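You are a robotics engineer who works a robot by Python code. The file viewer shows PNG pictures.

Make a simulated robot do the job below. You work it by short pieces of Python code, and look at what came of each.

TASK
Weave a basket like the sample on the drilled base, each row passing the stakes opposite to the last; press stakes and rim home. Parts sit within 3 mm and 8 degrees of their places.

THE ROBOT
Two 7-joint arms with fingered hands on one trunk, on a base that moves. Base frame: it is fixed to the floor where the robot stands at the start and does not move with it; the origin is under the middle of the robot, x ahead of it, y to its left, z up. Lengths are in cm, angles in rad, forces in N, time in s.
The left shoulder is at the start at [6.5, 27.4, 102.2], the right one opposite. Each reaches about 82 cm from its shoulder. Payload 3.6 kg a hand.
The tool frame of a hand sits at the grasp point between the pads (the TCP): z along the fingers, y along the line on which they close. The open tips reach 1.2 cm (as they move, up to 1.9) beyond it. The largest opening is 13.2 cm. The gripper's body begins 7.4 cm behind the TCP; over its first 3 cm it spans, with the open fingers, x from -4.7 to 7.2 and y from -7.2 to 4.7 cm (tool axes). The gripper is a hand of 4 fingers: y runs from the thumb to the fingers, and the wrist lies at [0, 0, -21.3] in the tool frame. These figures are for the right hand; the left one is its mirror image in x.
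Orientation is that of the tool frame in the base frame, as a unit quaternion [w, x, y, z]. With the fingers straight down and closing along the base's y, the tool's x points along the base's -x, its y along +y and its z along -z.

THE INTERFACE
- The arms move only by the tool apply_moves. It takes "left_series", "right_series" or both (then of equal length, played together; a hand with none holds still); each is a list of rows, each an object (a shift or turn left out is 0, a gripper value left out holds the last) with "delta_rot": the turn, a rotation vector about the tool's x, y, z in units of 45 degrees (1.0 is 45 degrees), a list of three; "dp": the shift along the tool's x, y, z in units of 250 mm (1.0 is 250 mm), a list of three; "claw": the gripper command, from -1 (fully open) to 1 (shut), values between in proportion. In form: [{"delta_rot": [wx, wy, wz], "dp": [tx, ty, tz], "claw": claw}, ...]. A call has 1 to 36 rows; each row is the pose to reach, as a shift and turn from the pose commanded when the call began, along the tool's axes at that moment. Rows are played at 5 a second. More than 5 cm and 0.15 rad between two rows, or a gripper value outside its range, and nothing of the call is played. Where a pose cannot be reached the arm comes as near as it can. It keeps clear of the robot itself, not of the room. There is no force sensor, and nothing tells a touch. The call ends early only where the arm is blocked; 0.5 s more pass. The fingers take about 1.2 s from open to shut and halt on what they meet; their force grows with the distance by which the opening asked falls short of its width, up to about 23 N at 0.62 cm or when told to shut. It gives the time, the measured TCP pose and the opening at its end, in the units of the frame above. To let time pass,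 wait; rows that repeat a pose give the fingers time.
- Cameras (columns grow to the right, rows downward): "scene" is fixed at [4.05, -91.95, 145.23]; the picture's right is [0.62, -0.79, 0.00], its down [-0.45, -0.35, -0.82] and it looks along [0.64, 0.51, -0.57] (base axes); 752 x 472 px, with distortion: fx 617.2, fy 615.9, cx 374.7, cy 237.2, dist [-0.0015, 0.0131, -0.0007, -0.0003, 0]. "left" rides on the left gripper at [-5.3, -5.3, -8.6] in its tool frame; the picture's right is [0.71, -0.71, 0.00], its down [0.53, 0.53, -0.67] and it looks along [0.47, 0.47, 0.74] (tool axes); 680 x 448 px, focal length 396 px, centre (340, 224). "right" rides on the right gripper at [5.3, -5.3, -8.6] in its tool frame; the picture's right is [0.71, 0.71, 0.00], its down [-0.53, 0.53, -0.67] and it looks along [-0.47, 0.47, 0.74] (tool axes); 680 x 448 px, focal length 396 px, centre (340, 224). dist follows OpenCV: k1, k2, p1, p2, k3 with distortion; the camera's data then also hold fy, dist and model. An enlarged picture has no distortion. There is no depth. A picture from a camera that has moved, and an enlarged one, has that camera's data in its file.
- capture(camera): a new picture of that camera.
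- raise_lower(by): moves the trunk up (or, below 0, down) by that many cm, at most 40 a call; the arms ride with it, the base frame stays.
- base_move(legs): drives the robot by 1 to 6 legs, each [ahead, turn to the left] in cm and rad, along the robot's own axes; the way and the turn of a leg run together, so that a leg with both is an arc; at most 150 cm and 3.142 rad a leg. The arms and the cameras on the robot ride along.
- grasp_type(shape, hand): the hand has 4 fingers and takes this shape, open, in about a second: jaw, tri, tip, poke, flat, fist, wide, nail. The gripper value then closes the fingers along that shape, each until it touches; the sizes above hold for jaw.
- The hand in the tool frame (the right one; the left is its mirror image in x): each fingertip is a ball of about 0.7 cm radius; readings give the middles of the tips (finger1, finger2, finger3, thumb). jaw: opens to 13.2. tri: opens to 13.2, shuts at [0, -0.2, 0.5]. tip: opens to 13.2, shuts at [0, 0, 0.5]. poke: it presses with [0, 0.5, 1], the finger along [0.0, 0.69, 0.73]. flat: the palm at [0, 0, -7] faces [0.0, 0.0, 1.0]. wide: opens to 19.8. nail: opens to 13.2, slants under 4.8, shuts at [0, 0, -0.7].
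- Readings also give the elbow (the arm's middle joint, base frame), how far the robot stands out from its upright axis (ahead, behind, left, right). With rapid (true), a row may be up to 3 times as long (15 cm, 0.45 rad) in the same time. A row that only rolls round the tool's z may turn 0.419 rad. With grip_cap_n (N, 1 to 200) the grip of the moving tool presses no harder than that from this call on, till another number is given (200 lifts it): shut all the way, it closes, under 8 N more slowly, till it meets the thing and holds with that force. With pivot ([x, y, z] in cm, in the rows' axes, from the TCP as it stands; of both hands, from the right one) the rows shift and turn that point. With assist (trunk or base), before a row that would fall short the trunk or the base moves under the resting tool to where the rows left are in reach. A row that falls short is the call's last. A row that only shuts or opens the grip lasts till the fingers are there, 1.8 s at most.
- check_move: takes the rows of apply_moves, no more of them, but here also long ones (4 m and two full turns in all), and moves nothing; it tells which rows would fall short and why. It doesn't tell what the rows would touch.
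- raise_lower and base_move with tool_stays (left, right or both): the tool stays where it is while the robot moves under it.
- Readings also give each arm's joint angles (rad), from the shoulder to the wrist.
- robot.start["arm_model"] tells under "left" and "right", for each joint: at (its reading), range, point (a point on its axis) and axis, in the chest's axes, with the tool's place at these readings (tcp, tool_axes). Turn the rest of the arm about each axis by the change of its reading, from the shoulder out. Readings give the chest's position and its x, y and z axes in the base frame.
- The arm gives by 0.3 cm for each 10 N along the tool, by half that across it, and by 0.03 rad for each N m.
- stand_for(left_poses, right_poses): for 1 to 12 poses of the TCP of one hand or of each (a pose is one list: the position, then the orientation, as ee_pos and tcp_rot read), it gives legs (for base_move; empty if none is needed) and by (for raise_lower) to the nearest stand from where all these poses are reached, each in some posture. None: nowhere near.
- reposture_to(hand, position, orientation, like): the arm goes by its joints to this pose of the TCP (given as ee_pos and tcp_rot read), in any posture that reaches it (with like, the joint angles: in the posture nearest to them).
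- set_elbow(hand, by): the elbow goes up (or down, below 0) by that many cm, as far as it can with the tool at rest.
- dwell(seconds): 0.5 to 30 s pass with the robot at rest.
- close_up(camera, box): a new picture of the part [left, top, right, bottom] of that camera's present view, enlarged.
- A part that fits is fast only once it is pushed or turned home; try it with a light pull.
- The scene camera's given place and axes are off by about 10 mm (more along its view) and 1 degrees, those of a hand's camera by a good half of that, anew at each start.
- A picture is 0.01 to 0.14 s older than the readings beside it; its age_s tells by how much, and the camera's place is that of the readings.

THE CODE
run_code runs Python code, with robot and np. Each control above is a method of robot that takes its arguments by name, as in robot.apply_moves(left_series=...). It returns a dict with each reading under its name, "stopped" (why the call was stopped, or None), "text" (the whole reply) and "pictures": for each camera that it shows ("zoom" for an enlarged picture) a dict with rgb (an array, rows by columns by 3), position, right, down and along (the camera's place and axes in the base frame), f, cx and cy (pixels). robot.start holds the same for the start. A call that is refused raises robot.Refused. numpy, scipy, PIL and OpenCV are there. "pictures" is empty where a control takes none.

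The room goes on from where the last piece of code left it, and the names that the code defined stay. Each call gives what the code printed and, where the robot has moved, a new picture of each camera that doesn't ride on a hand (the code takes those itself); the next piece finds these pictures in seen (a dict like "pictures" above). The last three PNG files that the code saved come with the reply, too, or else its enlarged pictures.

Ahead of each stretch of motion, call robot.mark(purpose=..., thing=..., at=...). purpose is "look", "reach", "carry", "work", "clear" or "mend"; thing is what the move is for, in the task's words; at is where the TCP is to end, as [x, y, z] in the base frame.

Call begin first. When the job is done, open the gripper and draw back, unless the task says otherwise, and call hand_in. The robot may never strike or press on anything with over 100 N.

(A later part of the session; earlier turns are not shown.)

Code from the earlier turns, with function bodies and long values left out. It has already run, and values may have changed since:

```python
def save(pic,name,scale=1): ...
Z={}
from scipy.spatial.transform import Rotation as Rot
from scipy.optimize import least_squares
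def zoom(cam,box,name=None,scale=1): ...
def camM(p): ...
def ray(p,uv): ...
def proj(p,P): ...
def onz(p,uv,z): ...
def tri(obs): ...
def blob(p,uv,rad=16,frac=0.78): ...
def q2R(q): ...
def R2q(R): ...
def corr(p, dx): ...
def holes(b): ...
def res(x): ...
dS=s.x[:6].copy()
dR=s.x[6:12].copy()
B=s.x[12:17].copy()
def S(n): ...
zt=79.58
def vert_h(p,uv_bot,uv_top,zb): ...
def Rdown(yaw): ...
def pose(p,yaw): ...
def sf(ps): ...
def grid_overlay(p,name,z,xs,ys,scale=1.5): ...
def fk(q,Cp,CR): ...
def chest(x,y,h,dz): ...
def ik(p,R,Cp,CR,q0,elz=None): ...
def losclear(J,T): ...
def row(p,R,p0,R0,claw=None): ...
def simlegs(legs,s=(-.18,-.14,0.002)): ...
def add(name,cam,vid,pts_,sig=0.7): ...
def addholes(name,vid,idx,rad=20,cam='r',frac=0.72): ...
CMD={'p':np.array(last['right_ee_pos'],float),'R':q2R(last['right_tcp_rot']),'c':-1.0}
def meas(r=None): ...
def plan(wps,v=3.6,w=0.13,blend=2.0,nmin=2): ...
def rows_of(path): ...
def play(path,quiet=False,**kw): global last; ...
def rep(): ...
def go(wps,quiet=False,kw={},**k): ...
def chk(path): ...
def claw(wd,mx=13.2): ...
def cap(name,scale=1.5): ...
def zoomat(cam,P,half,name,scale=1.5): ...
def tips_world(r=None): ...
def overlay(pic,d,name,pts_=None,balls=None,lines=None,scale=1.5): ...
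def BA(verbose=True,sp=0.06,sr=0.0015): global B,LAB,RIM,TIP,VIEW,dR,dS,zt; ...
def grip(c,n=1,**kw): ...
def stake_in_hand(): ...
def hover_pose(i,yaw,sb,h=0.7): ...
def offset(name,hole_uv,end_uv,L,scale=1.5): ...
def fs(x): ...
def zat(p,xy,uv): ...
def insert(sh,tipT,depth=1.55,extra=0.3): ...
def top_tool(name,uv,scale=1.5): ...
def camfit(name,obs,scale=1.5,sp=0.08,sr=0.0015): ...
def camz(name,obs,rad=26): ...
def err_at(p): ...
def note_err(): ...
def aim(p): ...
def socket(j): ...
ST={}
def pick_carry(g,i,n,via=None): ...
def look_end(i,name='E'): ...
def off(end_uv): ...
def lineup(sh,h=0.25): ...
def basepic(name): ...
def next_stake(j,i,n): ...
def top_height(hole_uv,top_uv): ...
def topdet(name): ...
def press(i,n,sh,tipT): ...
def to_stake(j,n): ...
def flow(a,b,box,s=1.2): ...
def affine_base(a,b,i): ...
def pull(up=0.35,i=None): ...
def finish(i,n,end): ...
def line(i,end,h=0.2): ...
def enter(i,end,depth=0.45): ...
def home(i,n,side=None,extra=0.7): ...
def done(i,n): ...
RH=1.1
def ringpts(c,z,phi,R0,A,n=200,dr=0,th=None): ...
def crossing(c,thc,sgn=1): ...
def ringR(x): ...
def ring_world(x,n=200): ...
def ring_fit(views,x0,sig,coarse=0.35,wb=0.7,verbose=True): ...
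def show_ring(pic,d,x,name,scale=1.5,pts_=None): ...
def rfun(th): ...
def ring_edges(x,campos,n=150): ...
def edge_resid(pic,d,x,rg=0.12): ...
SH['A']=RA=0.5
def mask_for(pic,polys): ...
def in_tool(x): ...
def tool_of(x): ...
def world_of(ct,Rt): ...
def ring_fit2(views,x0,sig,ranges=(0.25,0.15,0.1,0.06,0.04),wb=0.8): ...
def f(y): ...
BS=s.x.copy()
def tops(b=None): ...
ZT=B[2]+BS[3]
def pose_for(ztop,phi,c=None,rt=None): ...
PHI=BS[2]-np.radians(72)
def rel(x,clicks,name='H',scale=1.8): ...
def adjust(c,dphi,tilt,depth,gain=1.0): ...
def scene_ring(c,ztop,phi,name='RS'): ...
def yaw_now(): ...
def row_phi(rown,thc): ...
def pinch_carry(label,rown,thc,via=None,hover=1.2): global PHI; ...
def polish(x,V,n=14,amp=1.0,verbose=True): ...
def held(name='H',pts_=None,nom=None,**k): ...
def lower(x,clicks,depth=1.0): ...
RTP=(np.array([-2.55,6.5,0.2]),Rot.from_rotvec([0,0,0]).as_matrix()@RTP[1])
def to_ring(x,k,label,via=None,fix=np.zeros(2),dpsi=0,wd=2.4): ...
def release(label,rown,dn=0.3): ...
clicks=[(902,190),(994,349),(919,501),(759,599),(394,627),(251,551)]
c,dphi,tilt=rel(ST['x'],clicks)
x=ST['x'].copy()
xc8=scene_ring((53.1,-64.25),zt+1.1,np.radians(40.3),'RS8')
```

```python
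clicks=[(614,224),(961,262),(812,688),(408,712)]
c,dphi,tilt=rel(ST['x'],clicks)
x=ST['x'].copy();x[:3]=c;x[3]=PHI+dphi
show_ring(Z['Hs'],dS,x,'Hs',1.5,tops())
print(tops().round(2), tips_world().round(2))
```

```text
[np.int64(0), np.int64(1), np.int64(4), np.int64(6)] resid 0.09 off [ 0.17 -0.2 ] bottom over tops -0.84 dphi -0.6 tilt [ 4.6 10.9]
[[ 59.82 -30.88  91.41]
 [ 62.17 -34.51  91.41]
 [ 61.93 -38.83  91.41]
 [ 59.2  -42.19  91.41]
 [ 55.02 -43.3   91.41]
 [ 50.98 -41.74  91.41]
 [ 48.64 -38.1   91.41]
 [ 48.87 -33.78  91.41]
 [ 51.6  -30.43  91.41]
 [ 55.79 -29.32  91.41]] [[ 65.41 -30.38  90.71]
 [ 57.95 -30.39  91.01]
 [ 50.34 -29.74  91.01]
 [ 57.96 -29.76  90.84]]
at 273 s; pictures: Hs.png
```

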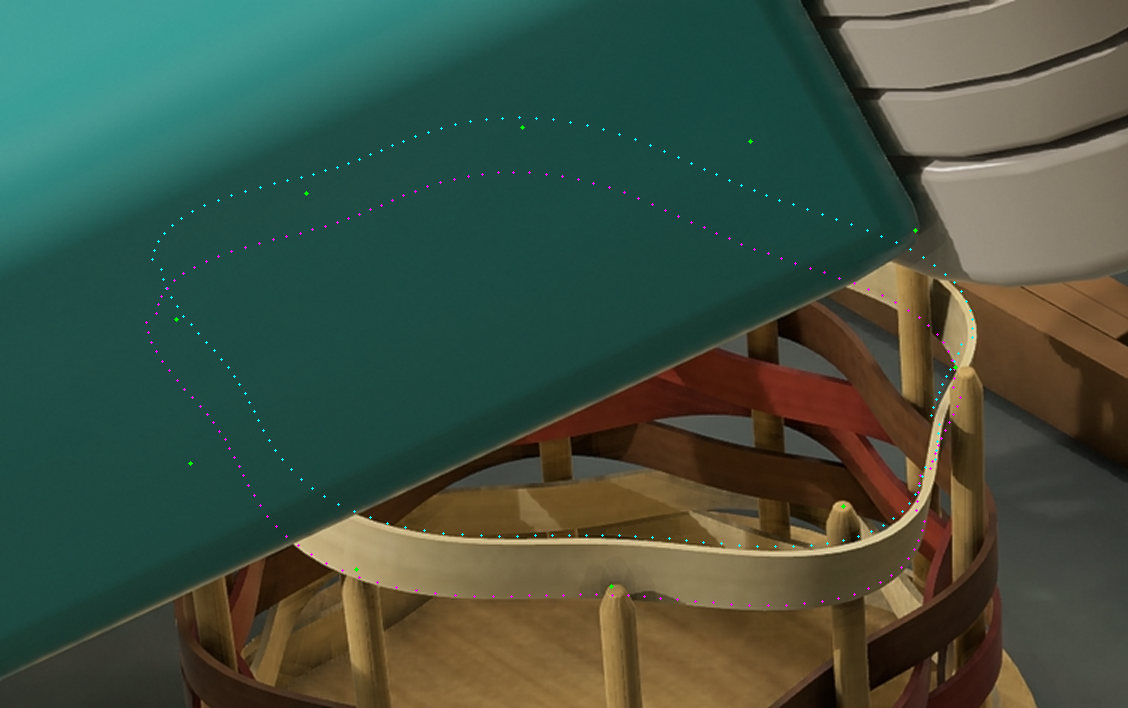

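```python
P=ring_world(x,720);Pb=P-RH*ringR(x)[:,2]
for k,t in enumerate(tops()):
    d=np.linalg.norm((Pb-t)[:,:2],axis=1);j=d.argmin();rr=np.linalg.norm(Pb[j,:2]-BS[:2])-7
    print(k,'horiz',d[j].round(2),'radial',rr.round(2),'bottom-top',(Pb[j,2]-t[2]).round(2))
zoom('right',[250,200,430,400],'A',1.3)
zoomat('scene',tops()[4:8],10,'B',1.3)
cap('C',1.5)
```

```text
0 horiz 0.38 radial 0.38 bottom-top -1.23
1 horiz 0.64 radial -0.64 bottom-top -1.86
2 horiz 0.35 radial 0.35 bottom-top -2.35
3 horiz 0.51 radial -0.51 bottom-top -1.95
4 horiz 0.59 radial 0.59 bottom-top -1.38
5 horiz 0.4 radial -0.4 bottom-top -0.45
6 horiz 0.46 radial 0.46 bottom-top 0.4
7 horiz 0.65 radial -0.65 bottom-top 0.51
8 horiz 0.31 radial 0.31 bottom-top 0.46
9 horiz 0.63 radial -0.63 bottom-top -0.34
at 273 s; pictures: A.png, B.png, C.png
```

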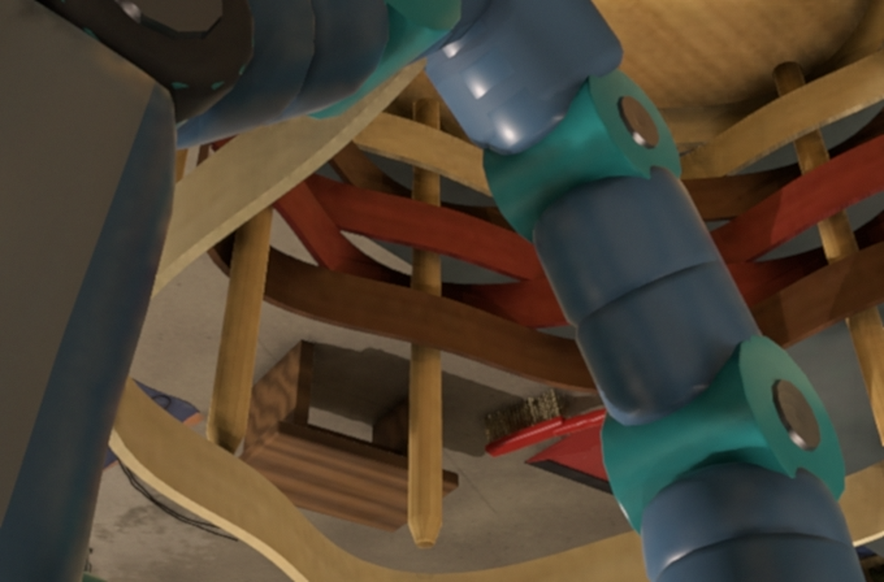

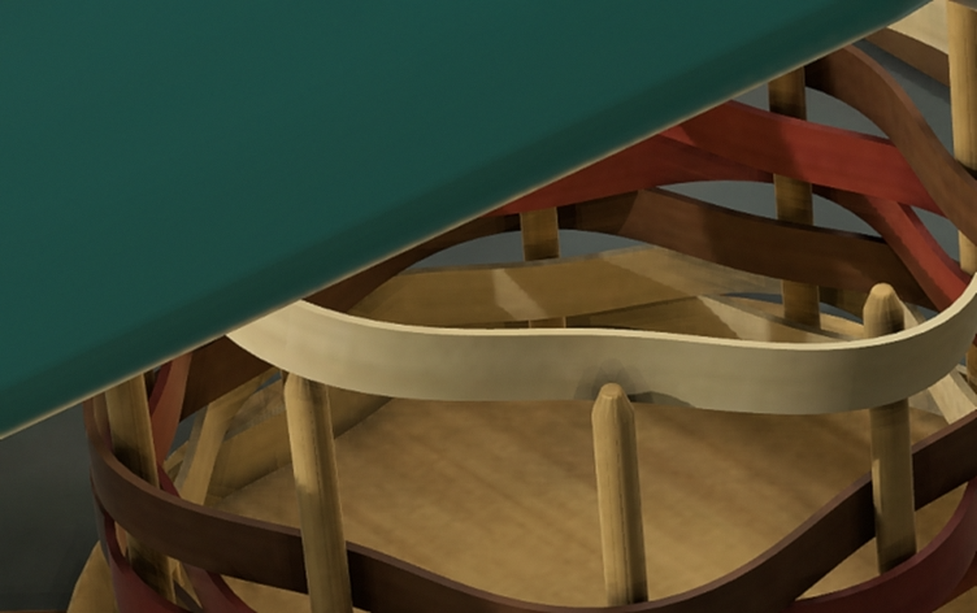

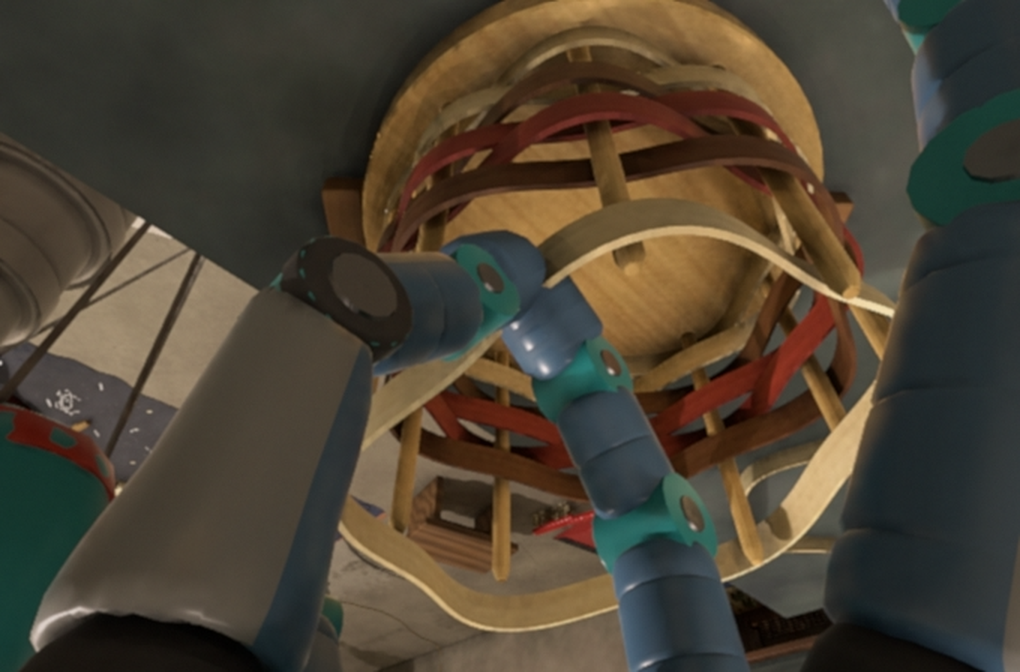

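```python
a=CMD['p']+np.array([-0.17,0.25,0.0])
robot.mark(purpose='clear',thing='cream row 7',at=list(meas()[0]+[-0.17,0.25,0]))
play([(a,CMD['R'],1.0),(a,CMD['R'],1.0),(a,CMD['R'],claw(2.4))])
zoomat('scene',np.r_[tops(),holes(B)],15,'Hs',1);cap('C4',1.5)
show_ring(Z['Hs'],dS,np.array([BS[0],BS[1],B[2]+7*RH,PHI,0,0]),'Hs',1.5)
```

```text
t 274.5 tcp [ 57.8  -29.94  91.32] err [-0.14 -0.17 -0.15] rot err [-0.0026 -0.0049  0.0044] w 2.47 elb [45.97, -55.19, 113.76] q [ 1.93  1.47 -1.57  2.03 -1.18  1.54 -0.31]
at 274 s; pictures: scene, C4.png, Hs.png
```

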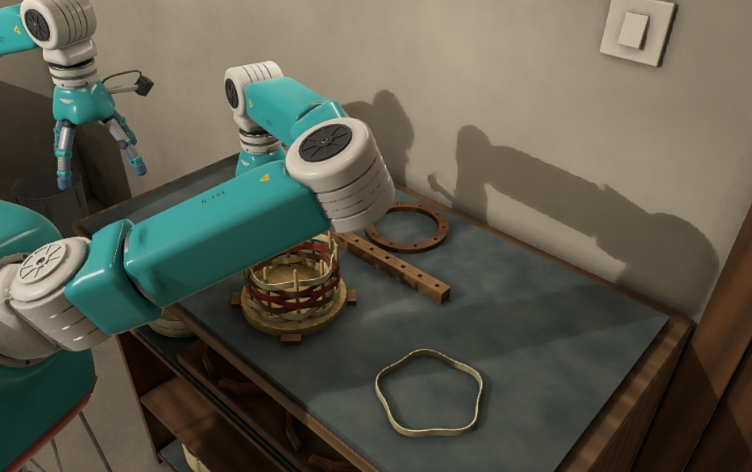

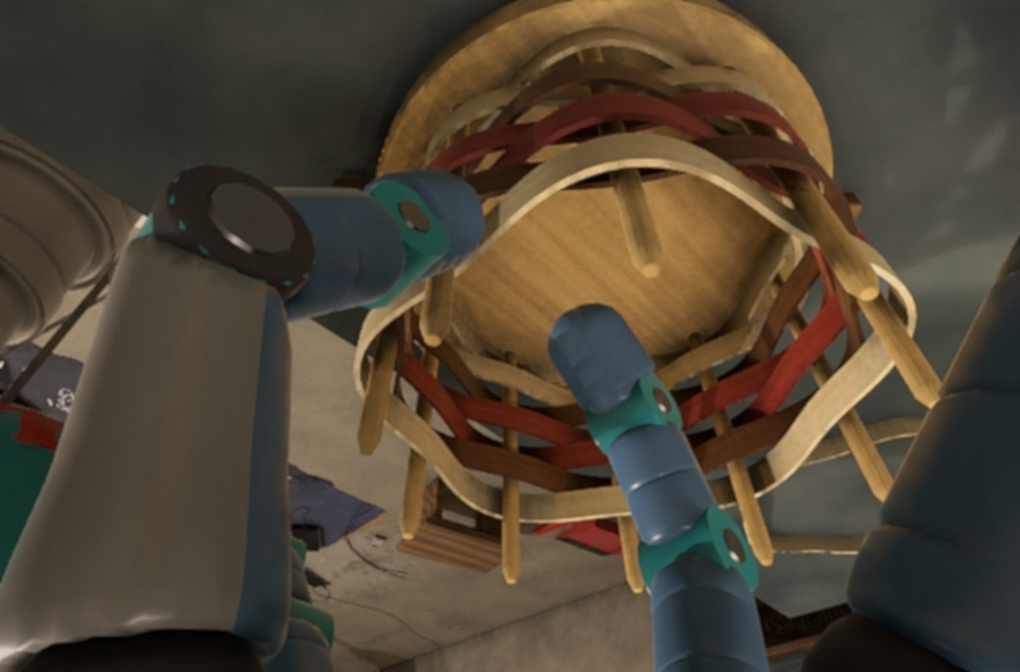

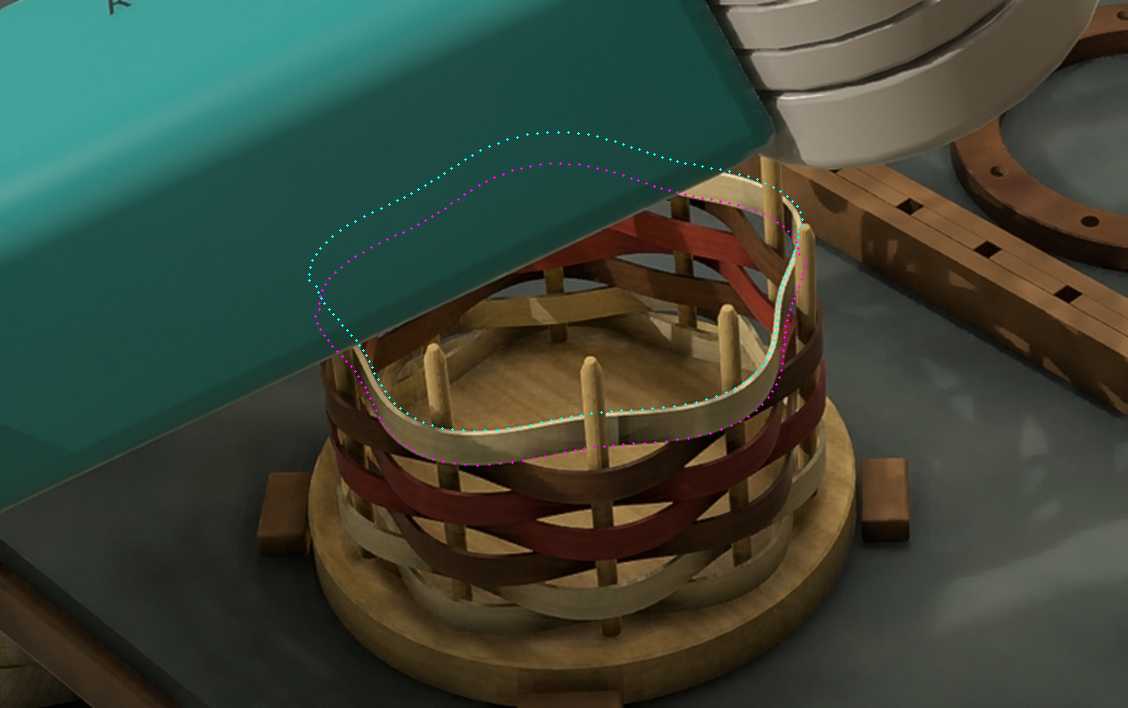

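```python
zoomat('scene',tops()[2:8],10,'B',1);overlay(Z['B'],dS,'B',pts_=tops(),lines=[np.array([h,t]) for h,t in zip(holes(B),tops())],scale=1.5)
zoom('right',[215,110,665,420],'A',1);overlay(Z['A'],dR,'A',pts_=tops(),scale=1.8)
```

```text
at 274 s; pictures: B.png, A.png
```

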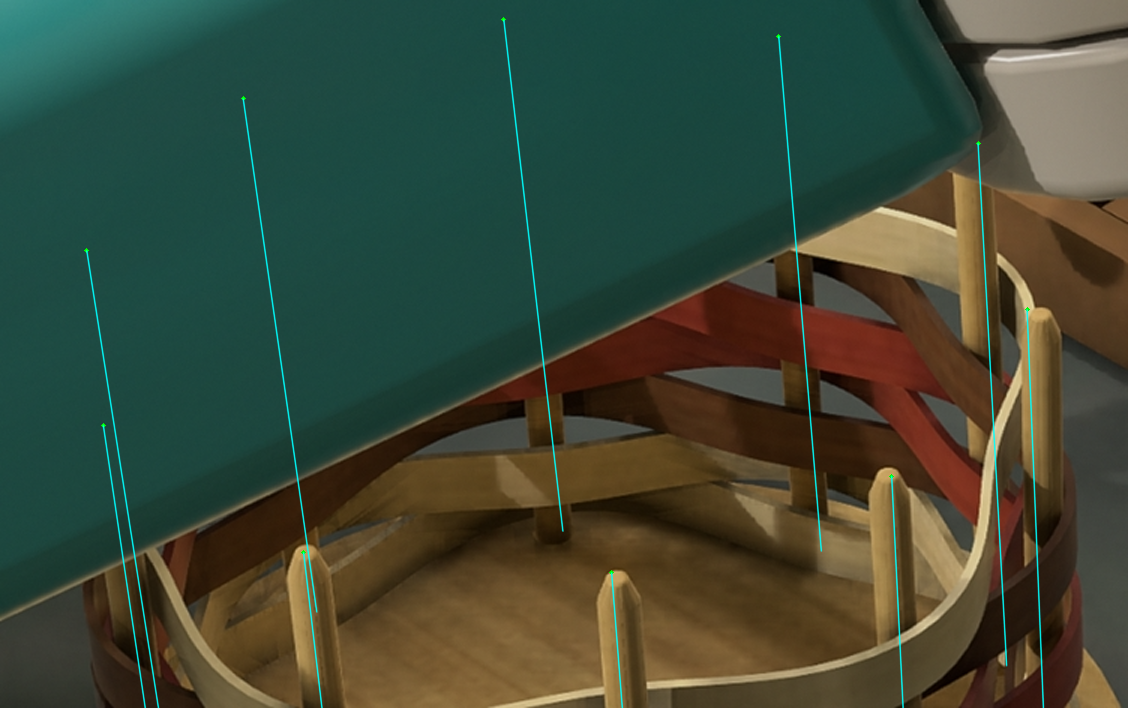

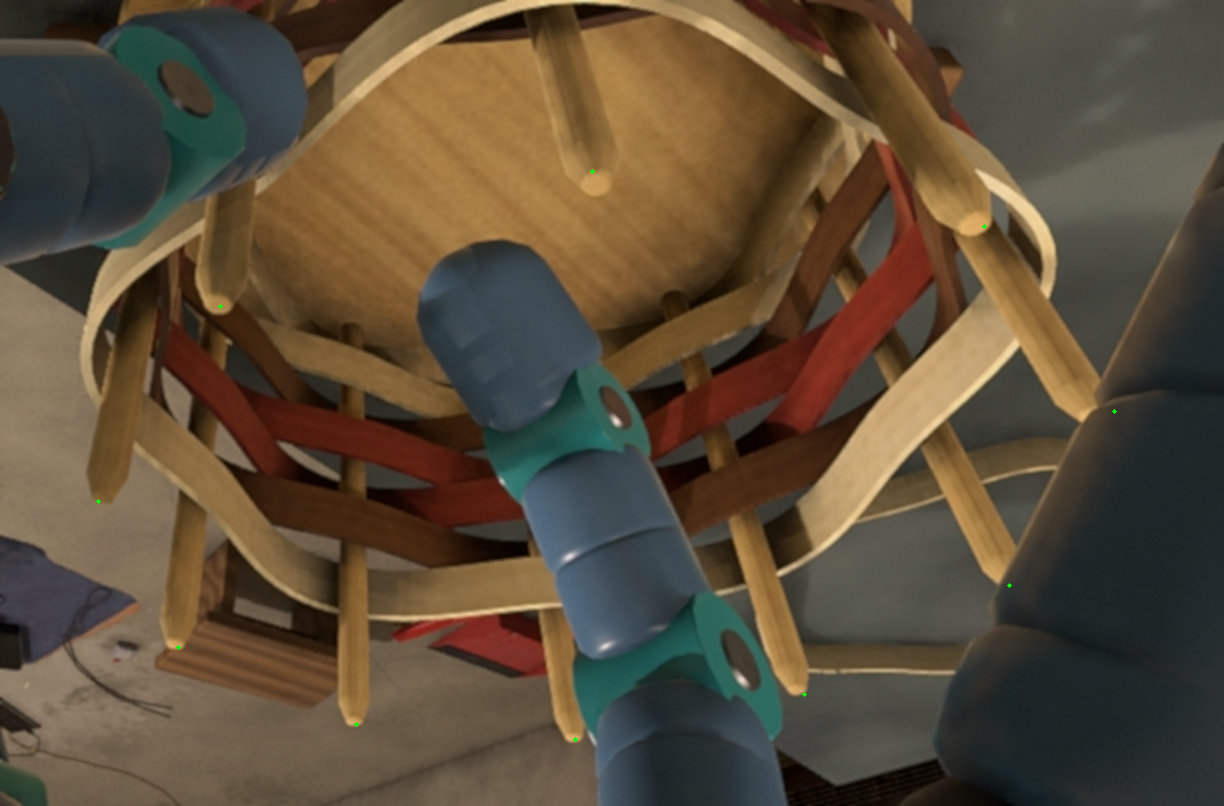

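```python
def tipdev(pic,d,obs,scale,free=True,lab=''):
    idx=sorted(obs);uv=np.array([obs[k] for k in idx],float)/scale
    P=np.array([onz(corr(pic,d),u,v,ZT) for u,v in uv]) if onz.__code__.co_argcount==4 else onz(corr(pic,d),uv,ZT)
    T=tops()[idx];D=(P-T)[:,:2]
    er=(T[:,:2]-BS[:2])/7;et=np.c_[-er[:,1],er[:,0]]
    if free:
        A=np.zeros((2*len(idx),3));A[0::2,0]=1;A[1::2,1]=1;A[:,2]=et.ravel()
        s=np.linalg.lstsq(A,D.ravel(),rcond=None)[0];D=D-(A@s).reshape(-1,2);print('common',s.round(2))
    for k,dd,r_,t_ in zip(idx,D,er,et):print(lab,k,'xy',dd.round(2),'rad',round(dd@r_,2),'tan',round(dd@t_,2))
    return P
tipdev(Z['A'],dR,{0:(596,182),1:(972,223),2:(1096,415),3:(1003,583),4:(797,690),5:(570,738),6:(353,721),7:(174,645),8:(104,500),9:(219,306)},1.8)
tipdev(Z['B'],dS,{3:(1041,313),4:(889,473),5:(618,576),6:(307,551)},1.5,False)
```

```text
common [-0.02  0.09 -0.02]
 0 xy [-0.06 -0.22] rad -0.21 tan -0.09
 1 xy [-0.06  0.07] rad -0.04 tan 0.08
 2 xy [-0.16  0.03] rad -0.16 tan -0.03
 3 xy [-0.    0.08] rad -0.07 tan 0.04
 4 xy [0.05 0.18] rad -0.19 tan 0.04
 5 xy [0.01 0.02] rad -0.02 tan -0.01
 6 xy [0.1  0.05] rad -0.11 tan -0.02
 7 xy [0.05 0.  ] rad -0.04 tan -0.02
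 8 xy [ 0.09 -0.13] rad -0.16 tan -0.0
 9 xy [-0.01 -0.07] rad -0.07 tan 0.01
 3 xy [ 0.06 -0.22] rad 0.21 tan -0.07
 4 xy [0.03 0.08] rad -0.08 tan 0.02
 5 xy [ 0.   -0.12] rad 0.09 tan 0.08
 6 xy [ 0.05 -0.01] rad -0.05 tan 0.03
at 274 s; pictures: none, as the robot has not moved
```

```python
print(RTP)
x1=to_ring(xc8,0,'cream row 8',via=[(57.3,-53,93.8)],fix=np.array([-0.04,-0.1]),dpsi=-6)
```

```text
(array([-2.55,  6.5 ,  0.2 ]), array([[ 0.64437919, -0.76463506, -0.01042554],
       [-0.76290899, -0.64373921,  0.05974695],
       [-0.05239594, -0.03054595, -0.99815911]]))
grasp [ 56.71 -58.37  80.61] 162.2
every row is in reach
right fingertips at the last pose, as now bent (base frame): [[65.9, -61.3, 81.4], [56.1, -60.3, 80.0], [47.8, -55.7, 81.2], [57.3, -56.6, 80.0]]
t 278.4 tcp [ 56.75 -58.39  80.51] err [ 0.05 -0.1  -0.1 ] rot err [-0.0003 -0.002   0.007 ] w 2.52 elb [30.04, -66.09, 110.3] q [ 1.66  2.1  -1.85  1.92 -1.36  1.26 -0.88]
ring [ 53.05 -64.37  80.54] phi 40.6 tilt [ 0.  -0.1] score 0.079
band top in tool [ 0.    0.02 -0.04] band dir 174.8 centre in tool [-1.74  6.81 -0.04]
at 278 s; pictures: scene, G.png
```

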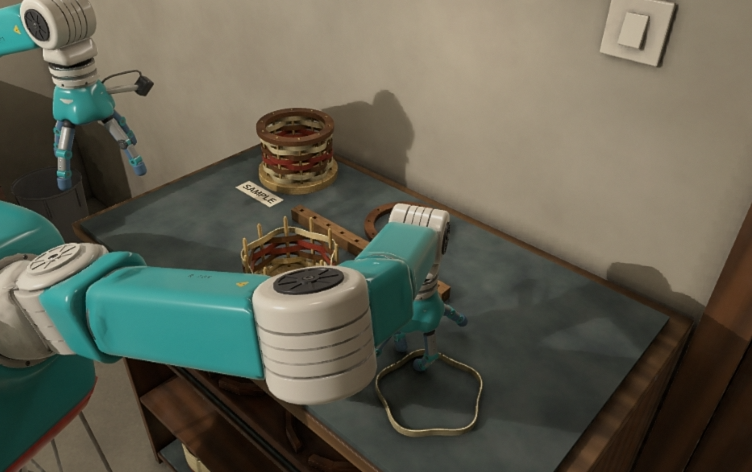

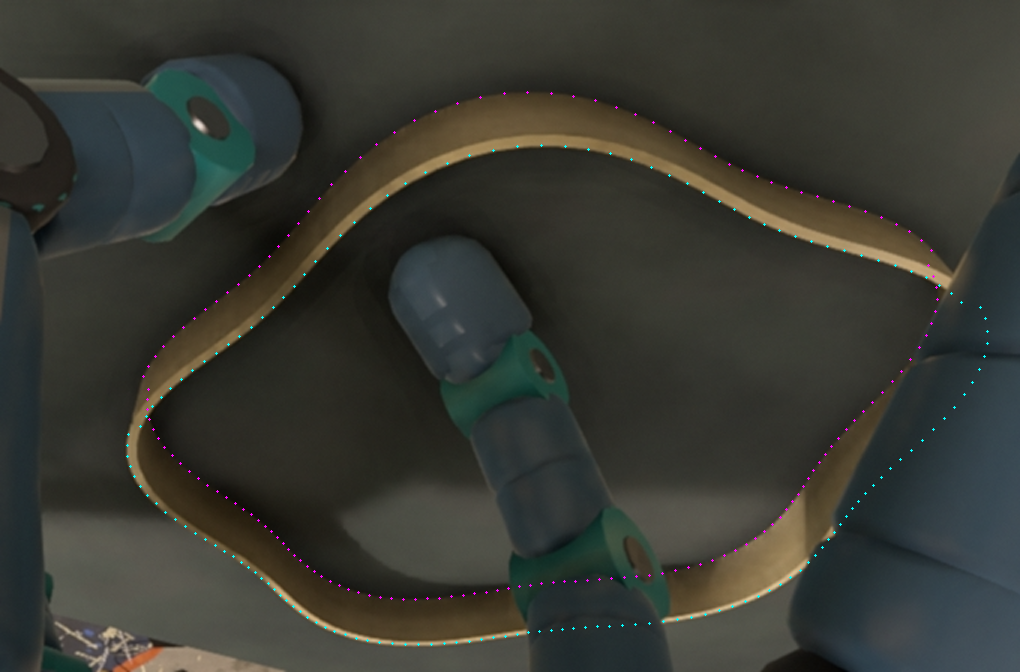

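```python
RTP0=RTP;Q=Rot.from_euler('z',-6.5,degrees=True).as_matrix();RTP=(Q@RTP0[0],Q@RTP0[1])
pinch_carry('cream row 8',8,33)
```

```text
every row is in reach
right fingertips at the last pose, as now bent (base frame): [[68.3, -38.7, 94.2], [60.9, -32.8, 93.0], [54.3, -26.3, 94.2], [61.6, -32.1, 92.9]]
t 284.2 tcp [ 61.33 -32.63  93.33] err [-0.08 -0.24 -0.25] rot err [-0.0004 -0.0049  0.0043] w 0.0 elb [45.64, -55.65, 113.68] q [ 1.93  1.48 -1.57  1.87 -1.18  1.62  0.22]
ring [ 55.38 -36.38  93.32] phi 16.8 tilt [-0.  -0.2] score 0.073
band top in tool [ 0.01 -0.07 -0.02] band dir 177.5 centre in tool [-2.    6.73  0.4 ]
polished [ 55.43 -36.38  93.4 ] phi 17.2 tilt [-0.6 -0.5] score 0.076
at 284 s; pictures: scene, H.png, Hs.png
```

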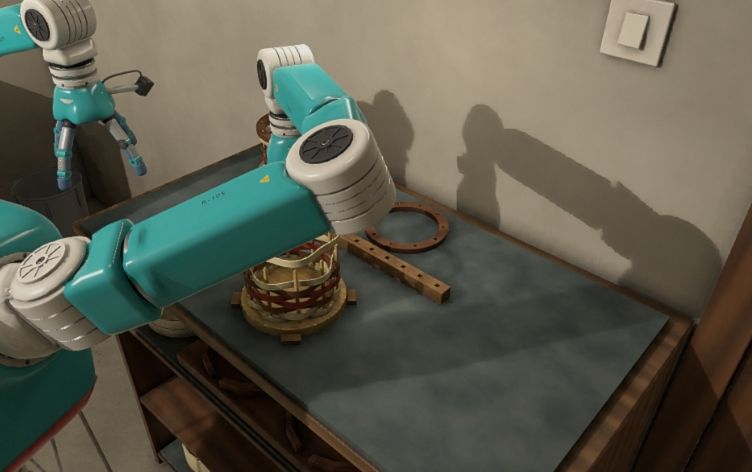

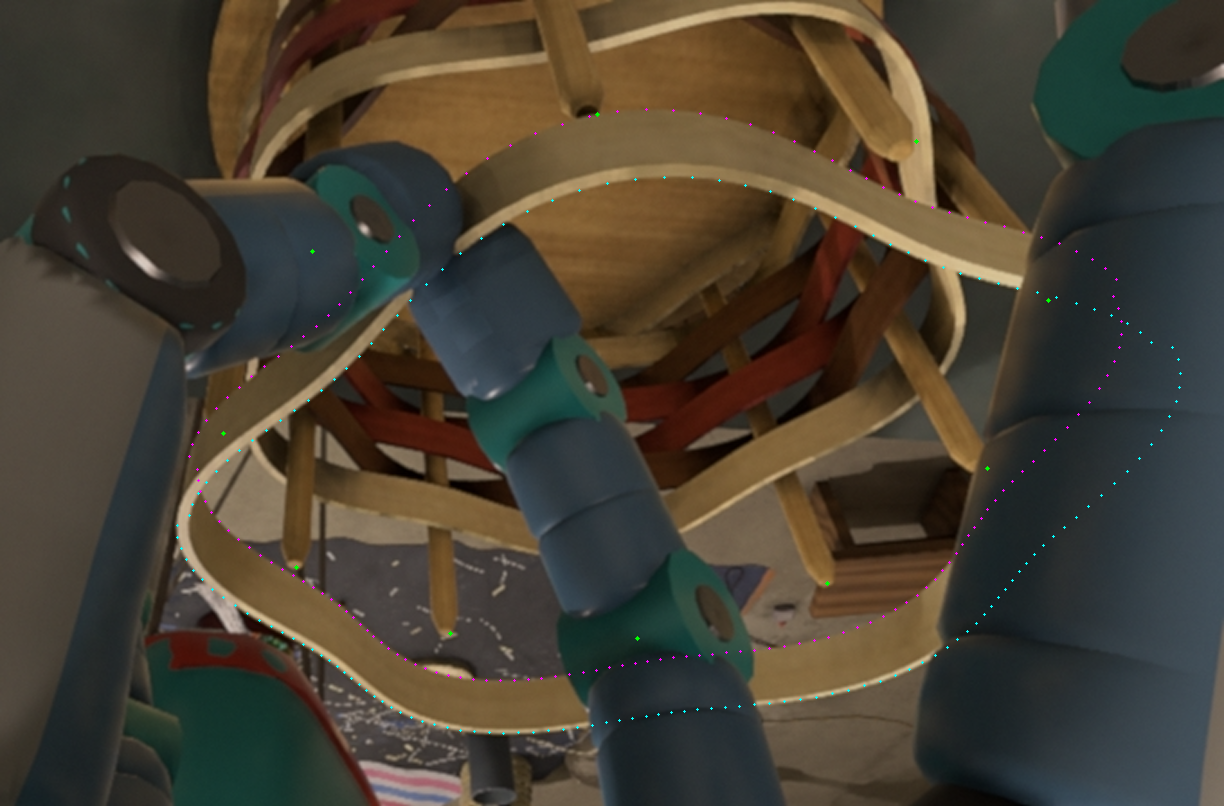

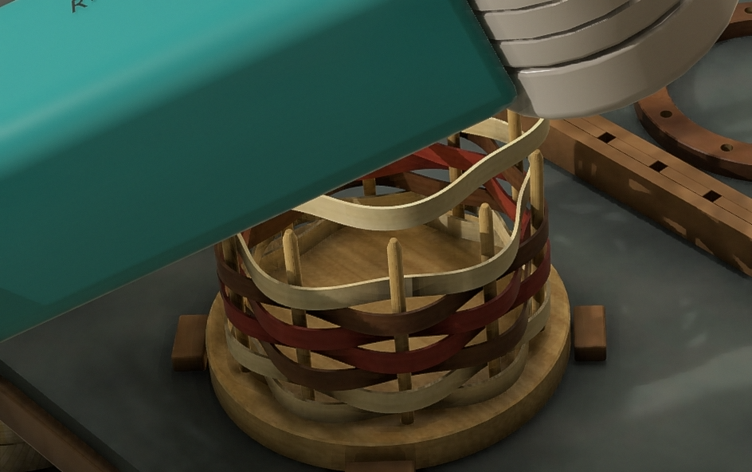

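```python
print('RA',RA)
def solve_tips(views,prior=None,sig=0.15):
    T0=tops() if prior is None else prior;nv=len(views)
    def f(z):
        T=T0+np.c_[z[:20].reshape(10,2),np.zeros(10)];r=[z[:20]/sig]
        for i,(pic,d,obs,sc,kind) in enumerate(views):
            e=z[20+6*i:26+6*i];pc=corr(pic,d+e);idx=sorted(obs);uv=np.array([obs[k] for k in idx],float)/sc
            dep=(T[idx]-pc['position'])@pc['along']
            r.append(((proj(pc,T[idx])-uv)*dep[:,None]/pc['f']/0.03).ravel())
            r.append(np.r_[e[:3]/0.15,e[3:]/0.004] if kind=='h' else np.r_[e[:3]/0.03,e[3:]/0.0002])
        return np.concatenate(r)
    s=least_squares(f,np.zeros(20+6*nv));z=s.x;T=T0+np.c_[z[:20].reshape(10,2),np.zeros(10)]
    er=(tops()[:,:2]-BS[:2])/7;D=(T-tops())[:,:2]
    print('rad',(D*er).sum(1).round(2));print('tan',(D*np.c_[-er[:,1],er[:,0]]).sum(1).round(2));print('mean',D.mean(0).round(2),'cost',round(s.cost,1))
    return T,z[20:].reshape(nv,6)
vA=(Z['A'],dR,{0:(596,182),1:(972,223),2:(1096,415),3:(1003,583),4:(797,690),5:(570,738),6:(353,721),7:(174,645),8:(104,500),9:(219,306)},1.8,'h')
vB=(Z['B'],dS,{3:(1041,313),4:(889,473),5:(618,576),6:(307,551)},1.5,'s')
vH=(Z['H'],dR,{1:(586,109),2:(902,152),5:(823,581),7:(446,632),8:(294,565)},1.8,'h')
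TT,E=solve_tips([vA,vB,vH])
def moved(x,pic,e):
    pc=corr(pic,dR);p2=corr(pic,dR+e);Q=camM(p2).T@camM(pc);c=p2['position']+Q@(x[:3]-pc['position']);Rm=Q@ringR(x)
    t=np.cross([0,0,1],Rm[:,2]);return np.r_[c,np.arctan2(Rm[1,0],Rm[0,0]),t[:2]]
x=moved(ST['x'],Z['H'],E[2]);print(x[:3].round(2),np.degrees(x[3:]).round(1),np.degrees(PHI))
show_ring(Z['Hs'],dS,x,'Hs',1.5,TT)
```

```text
RA 0.5
rad [-0.13  0.07 -0.07  0.15 -0.09  0.07 -0.04  0.01 -0.09 -0.01]
tan [-0.12  0.01 -0.07 -0.05  0.03  0.04 -0.    0.01 -0.02 -0.02]
mean [ 0.01 -0.04] cost 10.4
[ 55.51 -36.49  93.49] [17.2 -0.7 -0.5] 14.861403653379016
at 284 s; pictures: Hs.png
```

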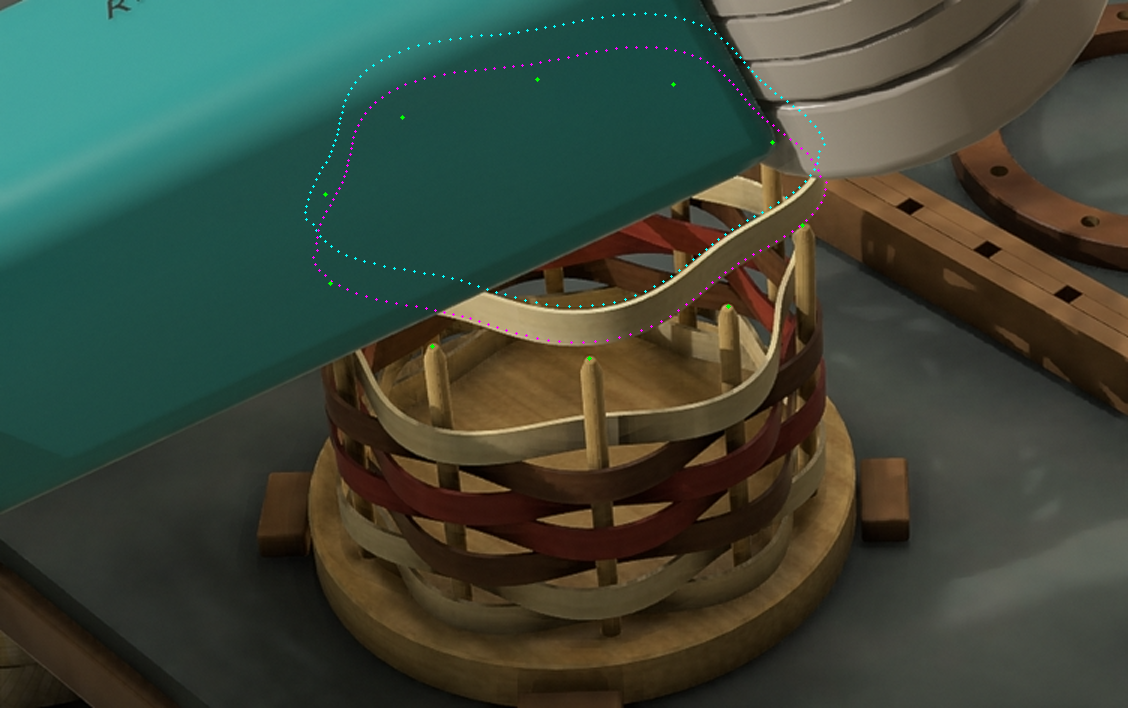

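```python
c=x[:3]-np.array([0,-0.03,0.03]);rt=ST['rt']
w_=adjust(c,x[3]-PHI,x[4:6],-0.3)[:1];w_=[(w_[0][0],w_[0][1],None,0.45)]
go(w_,blend=1.0);ST['x']=held(pts_=TT,nom=rt);zoomat('scene',tops(),15,'Hs',1)
```

```text
t 285.0 tcp [ 61.39 -32.62  92.84] err [-0.06 -0.14 -0.08] rot err [-0.0026 -0.0055  0.0039] w 0.0 elb [45.76, -55.86, 113.98] q [ 1.92  1.49 -1.57  1.86 -1.17  1.6   0.25]
ring [ 55.34 -36.31  92.91] phi 14.9 tilt [ 0.2 -0. ] score 0.072
band top in tool [-0.02  0.02 -0.08] band dir 175.6 centre in tool [-1.84  6.83  0.33]
polished [ 55.38 -36.32  92.98] phi 15.0 tilt [-0.1  0. ] score 0.076
at 285 s; pictures: scene, H.png, Hs.png
```

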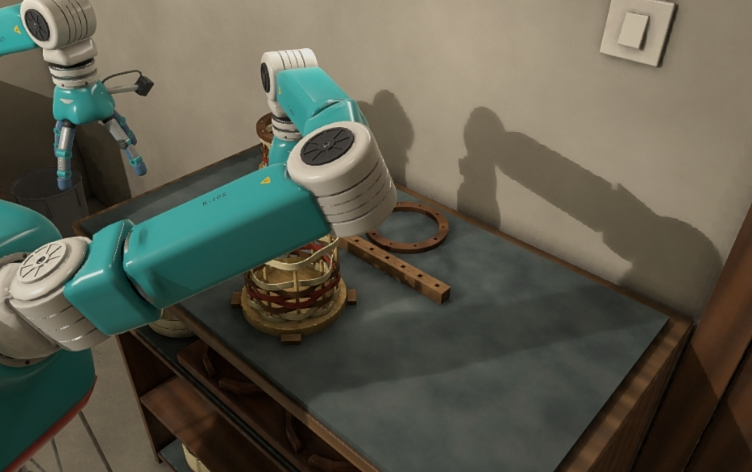

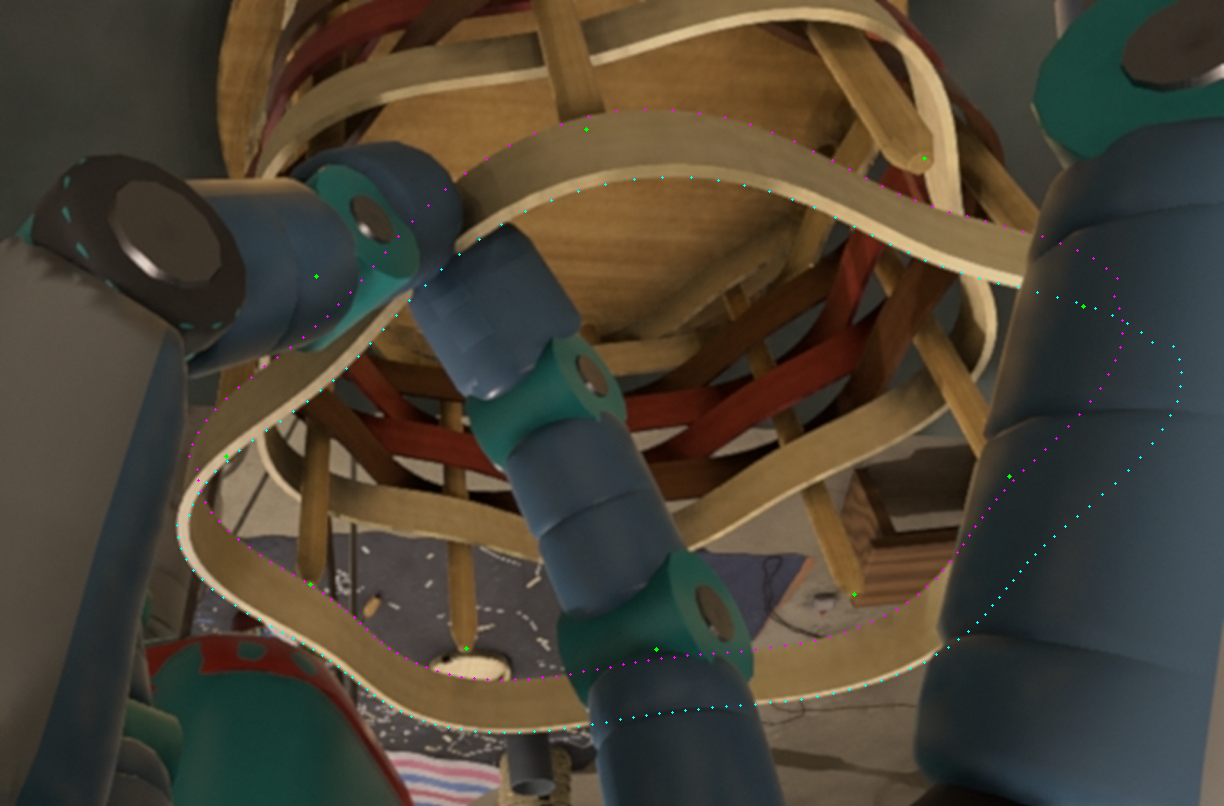

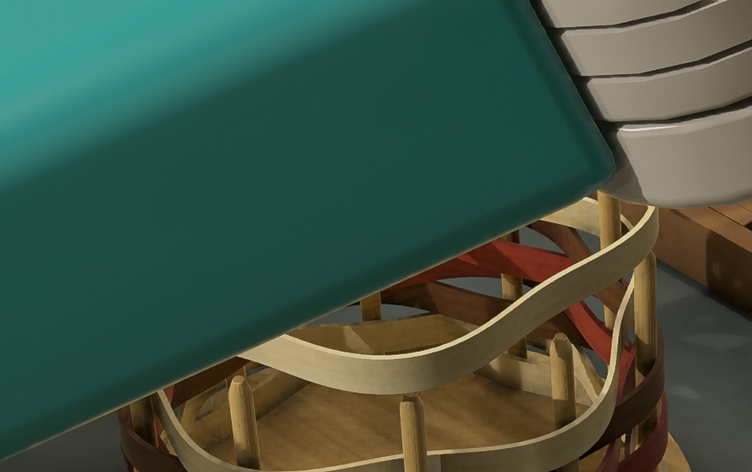

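```python
vH2=(Z['H'],dR,{2:(920,163),5:(852,592),7:(464,647),8:(310,582)},1.8,'h')
TT,E=solve_tips([vA,vB,vH,vH2]);x=moved(ST['x'],Z['H'],E[3]);print(x[:3].round(2),np.degrees(x[3:]).round(1))
c=x[:3]-np.array([0,-0.03,0.03]);rt=ST['rt']
w_=adjust(c,x[3]-PHI,x[4:6],1.0);print([ (w[0]-CMD['p']).round(2) for w in w_])
go([w_[0],(w_[1][0],None,None,0.28)],blend=0.8);ST['x']=held(pts_=TT,nom=rt);zoomat('scene',tops(),15,'Hs',1)
```

```text
rad [-0.14  0.06 -0.09  0.14 -0.09  0.07 -0.04  0.02 -0.1  -0.01]
tan [-0.12  0.02 -0.08 -0.06  0.02  0.04 -0.   -0.   -0.02 -0.02]
mean [ 0.01 -0.04] cost 12.0
[ 55.45 -36.34  93.04] [15.1 -0.2  0.1]
[array([-0.03, -0.02, -0.18]), array([-0.03, -0.02, -1.48])]
t 286.7 tcp [ 61.18 -32.52  91.39] err [-0.24 -0.02 -0.06] rot err [-0.0056 -0.0031  0.0073] w 0.0 elb [45.83, -55.98, 113.38] q [ 1.89  1.49 -1.58  1.88 -1.19  1.57  0.26]
ring [ 55.25 -36.27  90.74] phi 16.1 tilt [-0.1 -6. ] score 0.069
band top in tool [-0.01 -0.04  0.02] band dir 175.3 centre in tool [-1.7   6.75  1.04]
polished [ 55.26 -36.26  90.75] phi 16.1 tilt [-0.1 -6.1] score 0.07
at 287 s; pictures: scene, H.png, Hs.png
```

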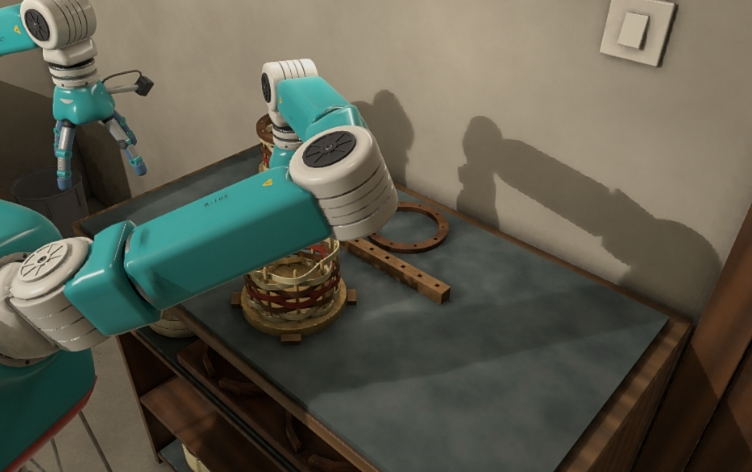

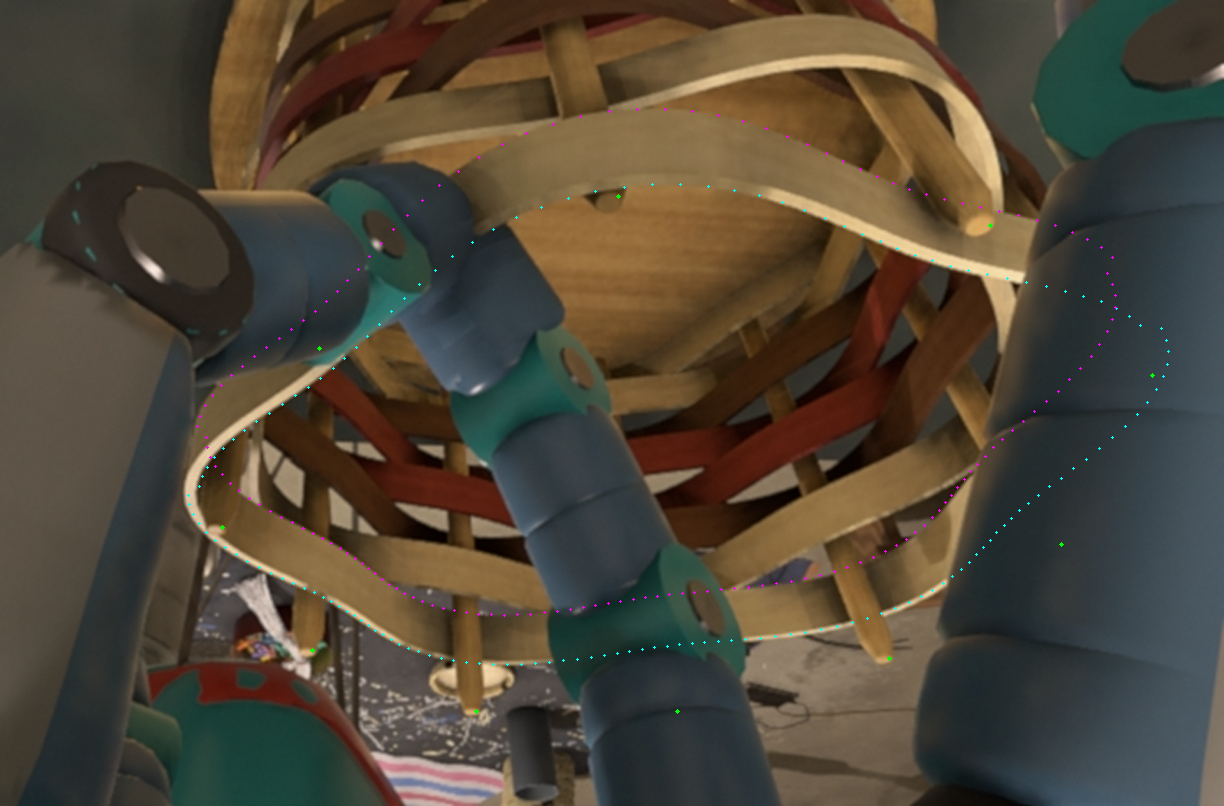

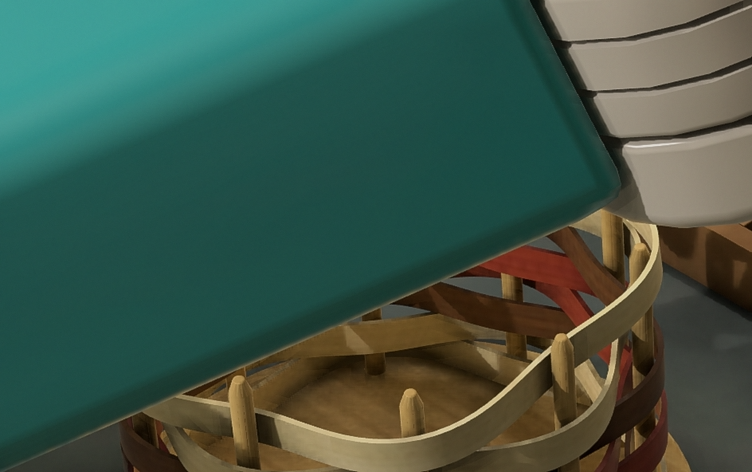

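```python
release('cream row 8',8,dn=0.25)
```

```text
t 288.3 tcp [ 61.18 -32.58  91.1 ] err [-0.24 -0.08 -0.1 ] rot err [-0.0056 -0.0031  0.0073] w 2.48 elb [45.77, -56.12, 113.2] q [ 1.88  1.49 -1.58  1.89 -1.2   1.57  0.26]
at 288 s; pictures: scene, C4.png, Hs.png
```

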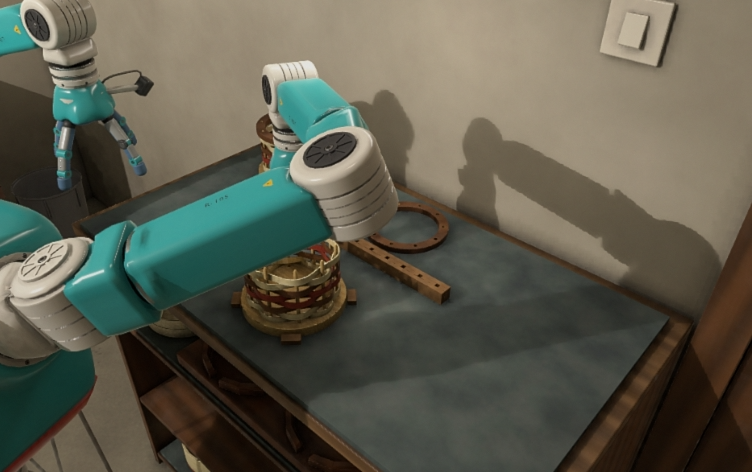

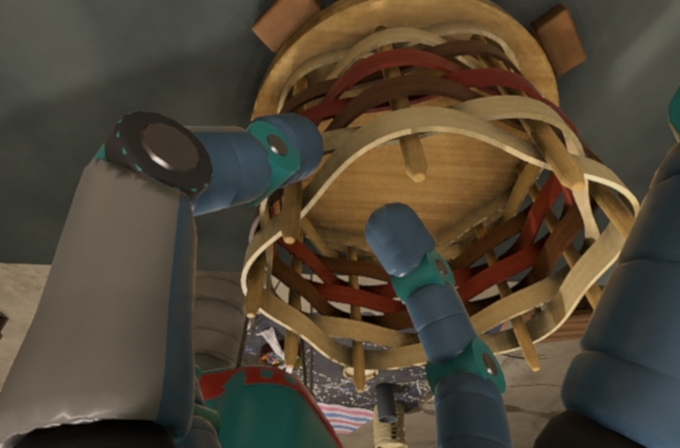

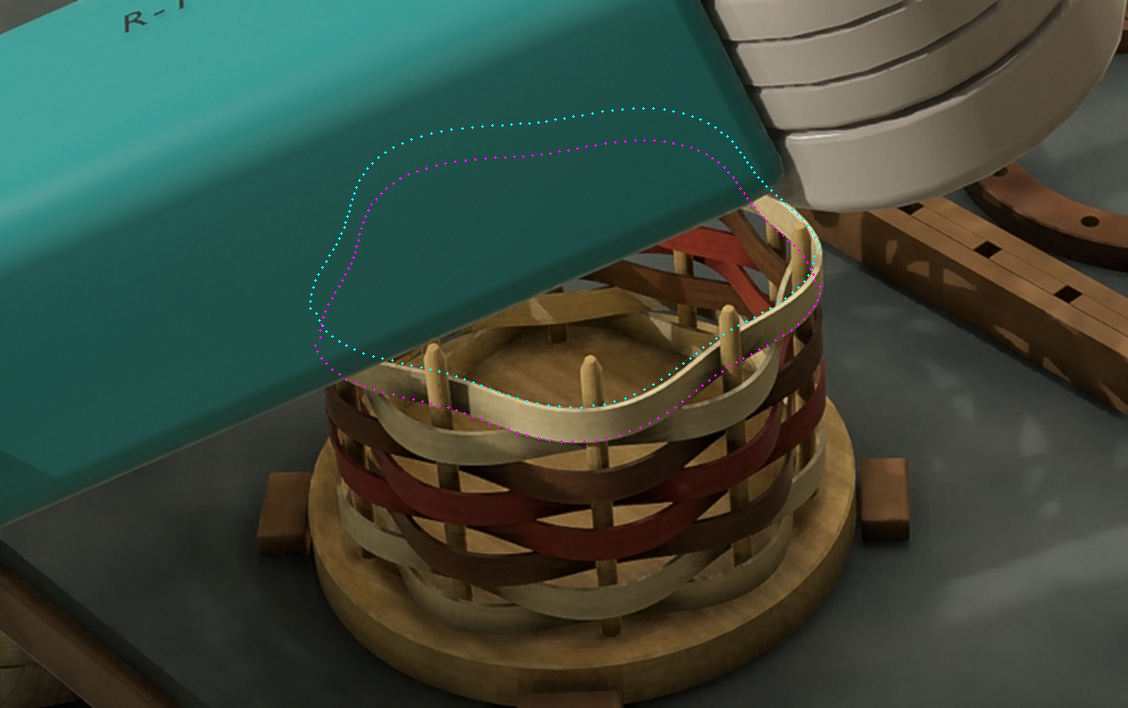

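```python
zoomat('scene',tops()[2:8],10,'B',1);overlay(Z['B'],dS,'B',pts_=tops(),scale=1.5)
zoom('right',[215,110,665,420],'A',1);overlay(Z['A'],dR,'A',pts_=tops(),scale=1.8)
```

```text
at 288 s; pictures: B.png, A.png
```

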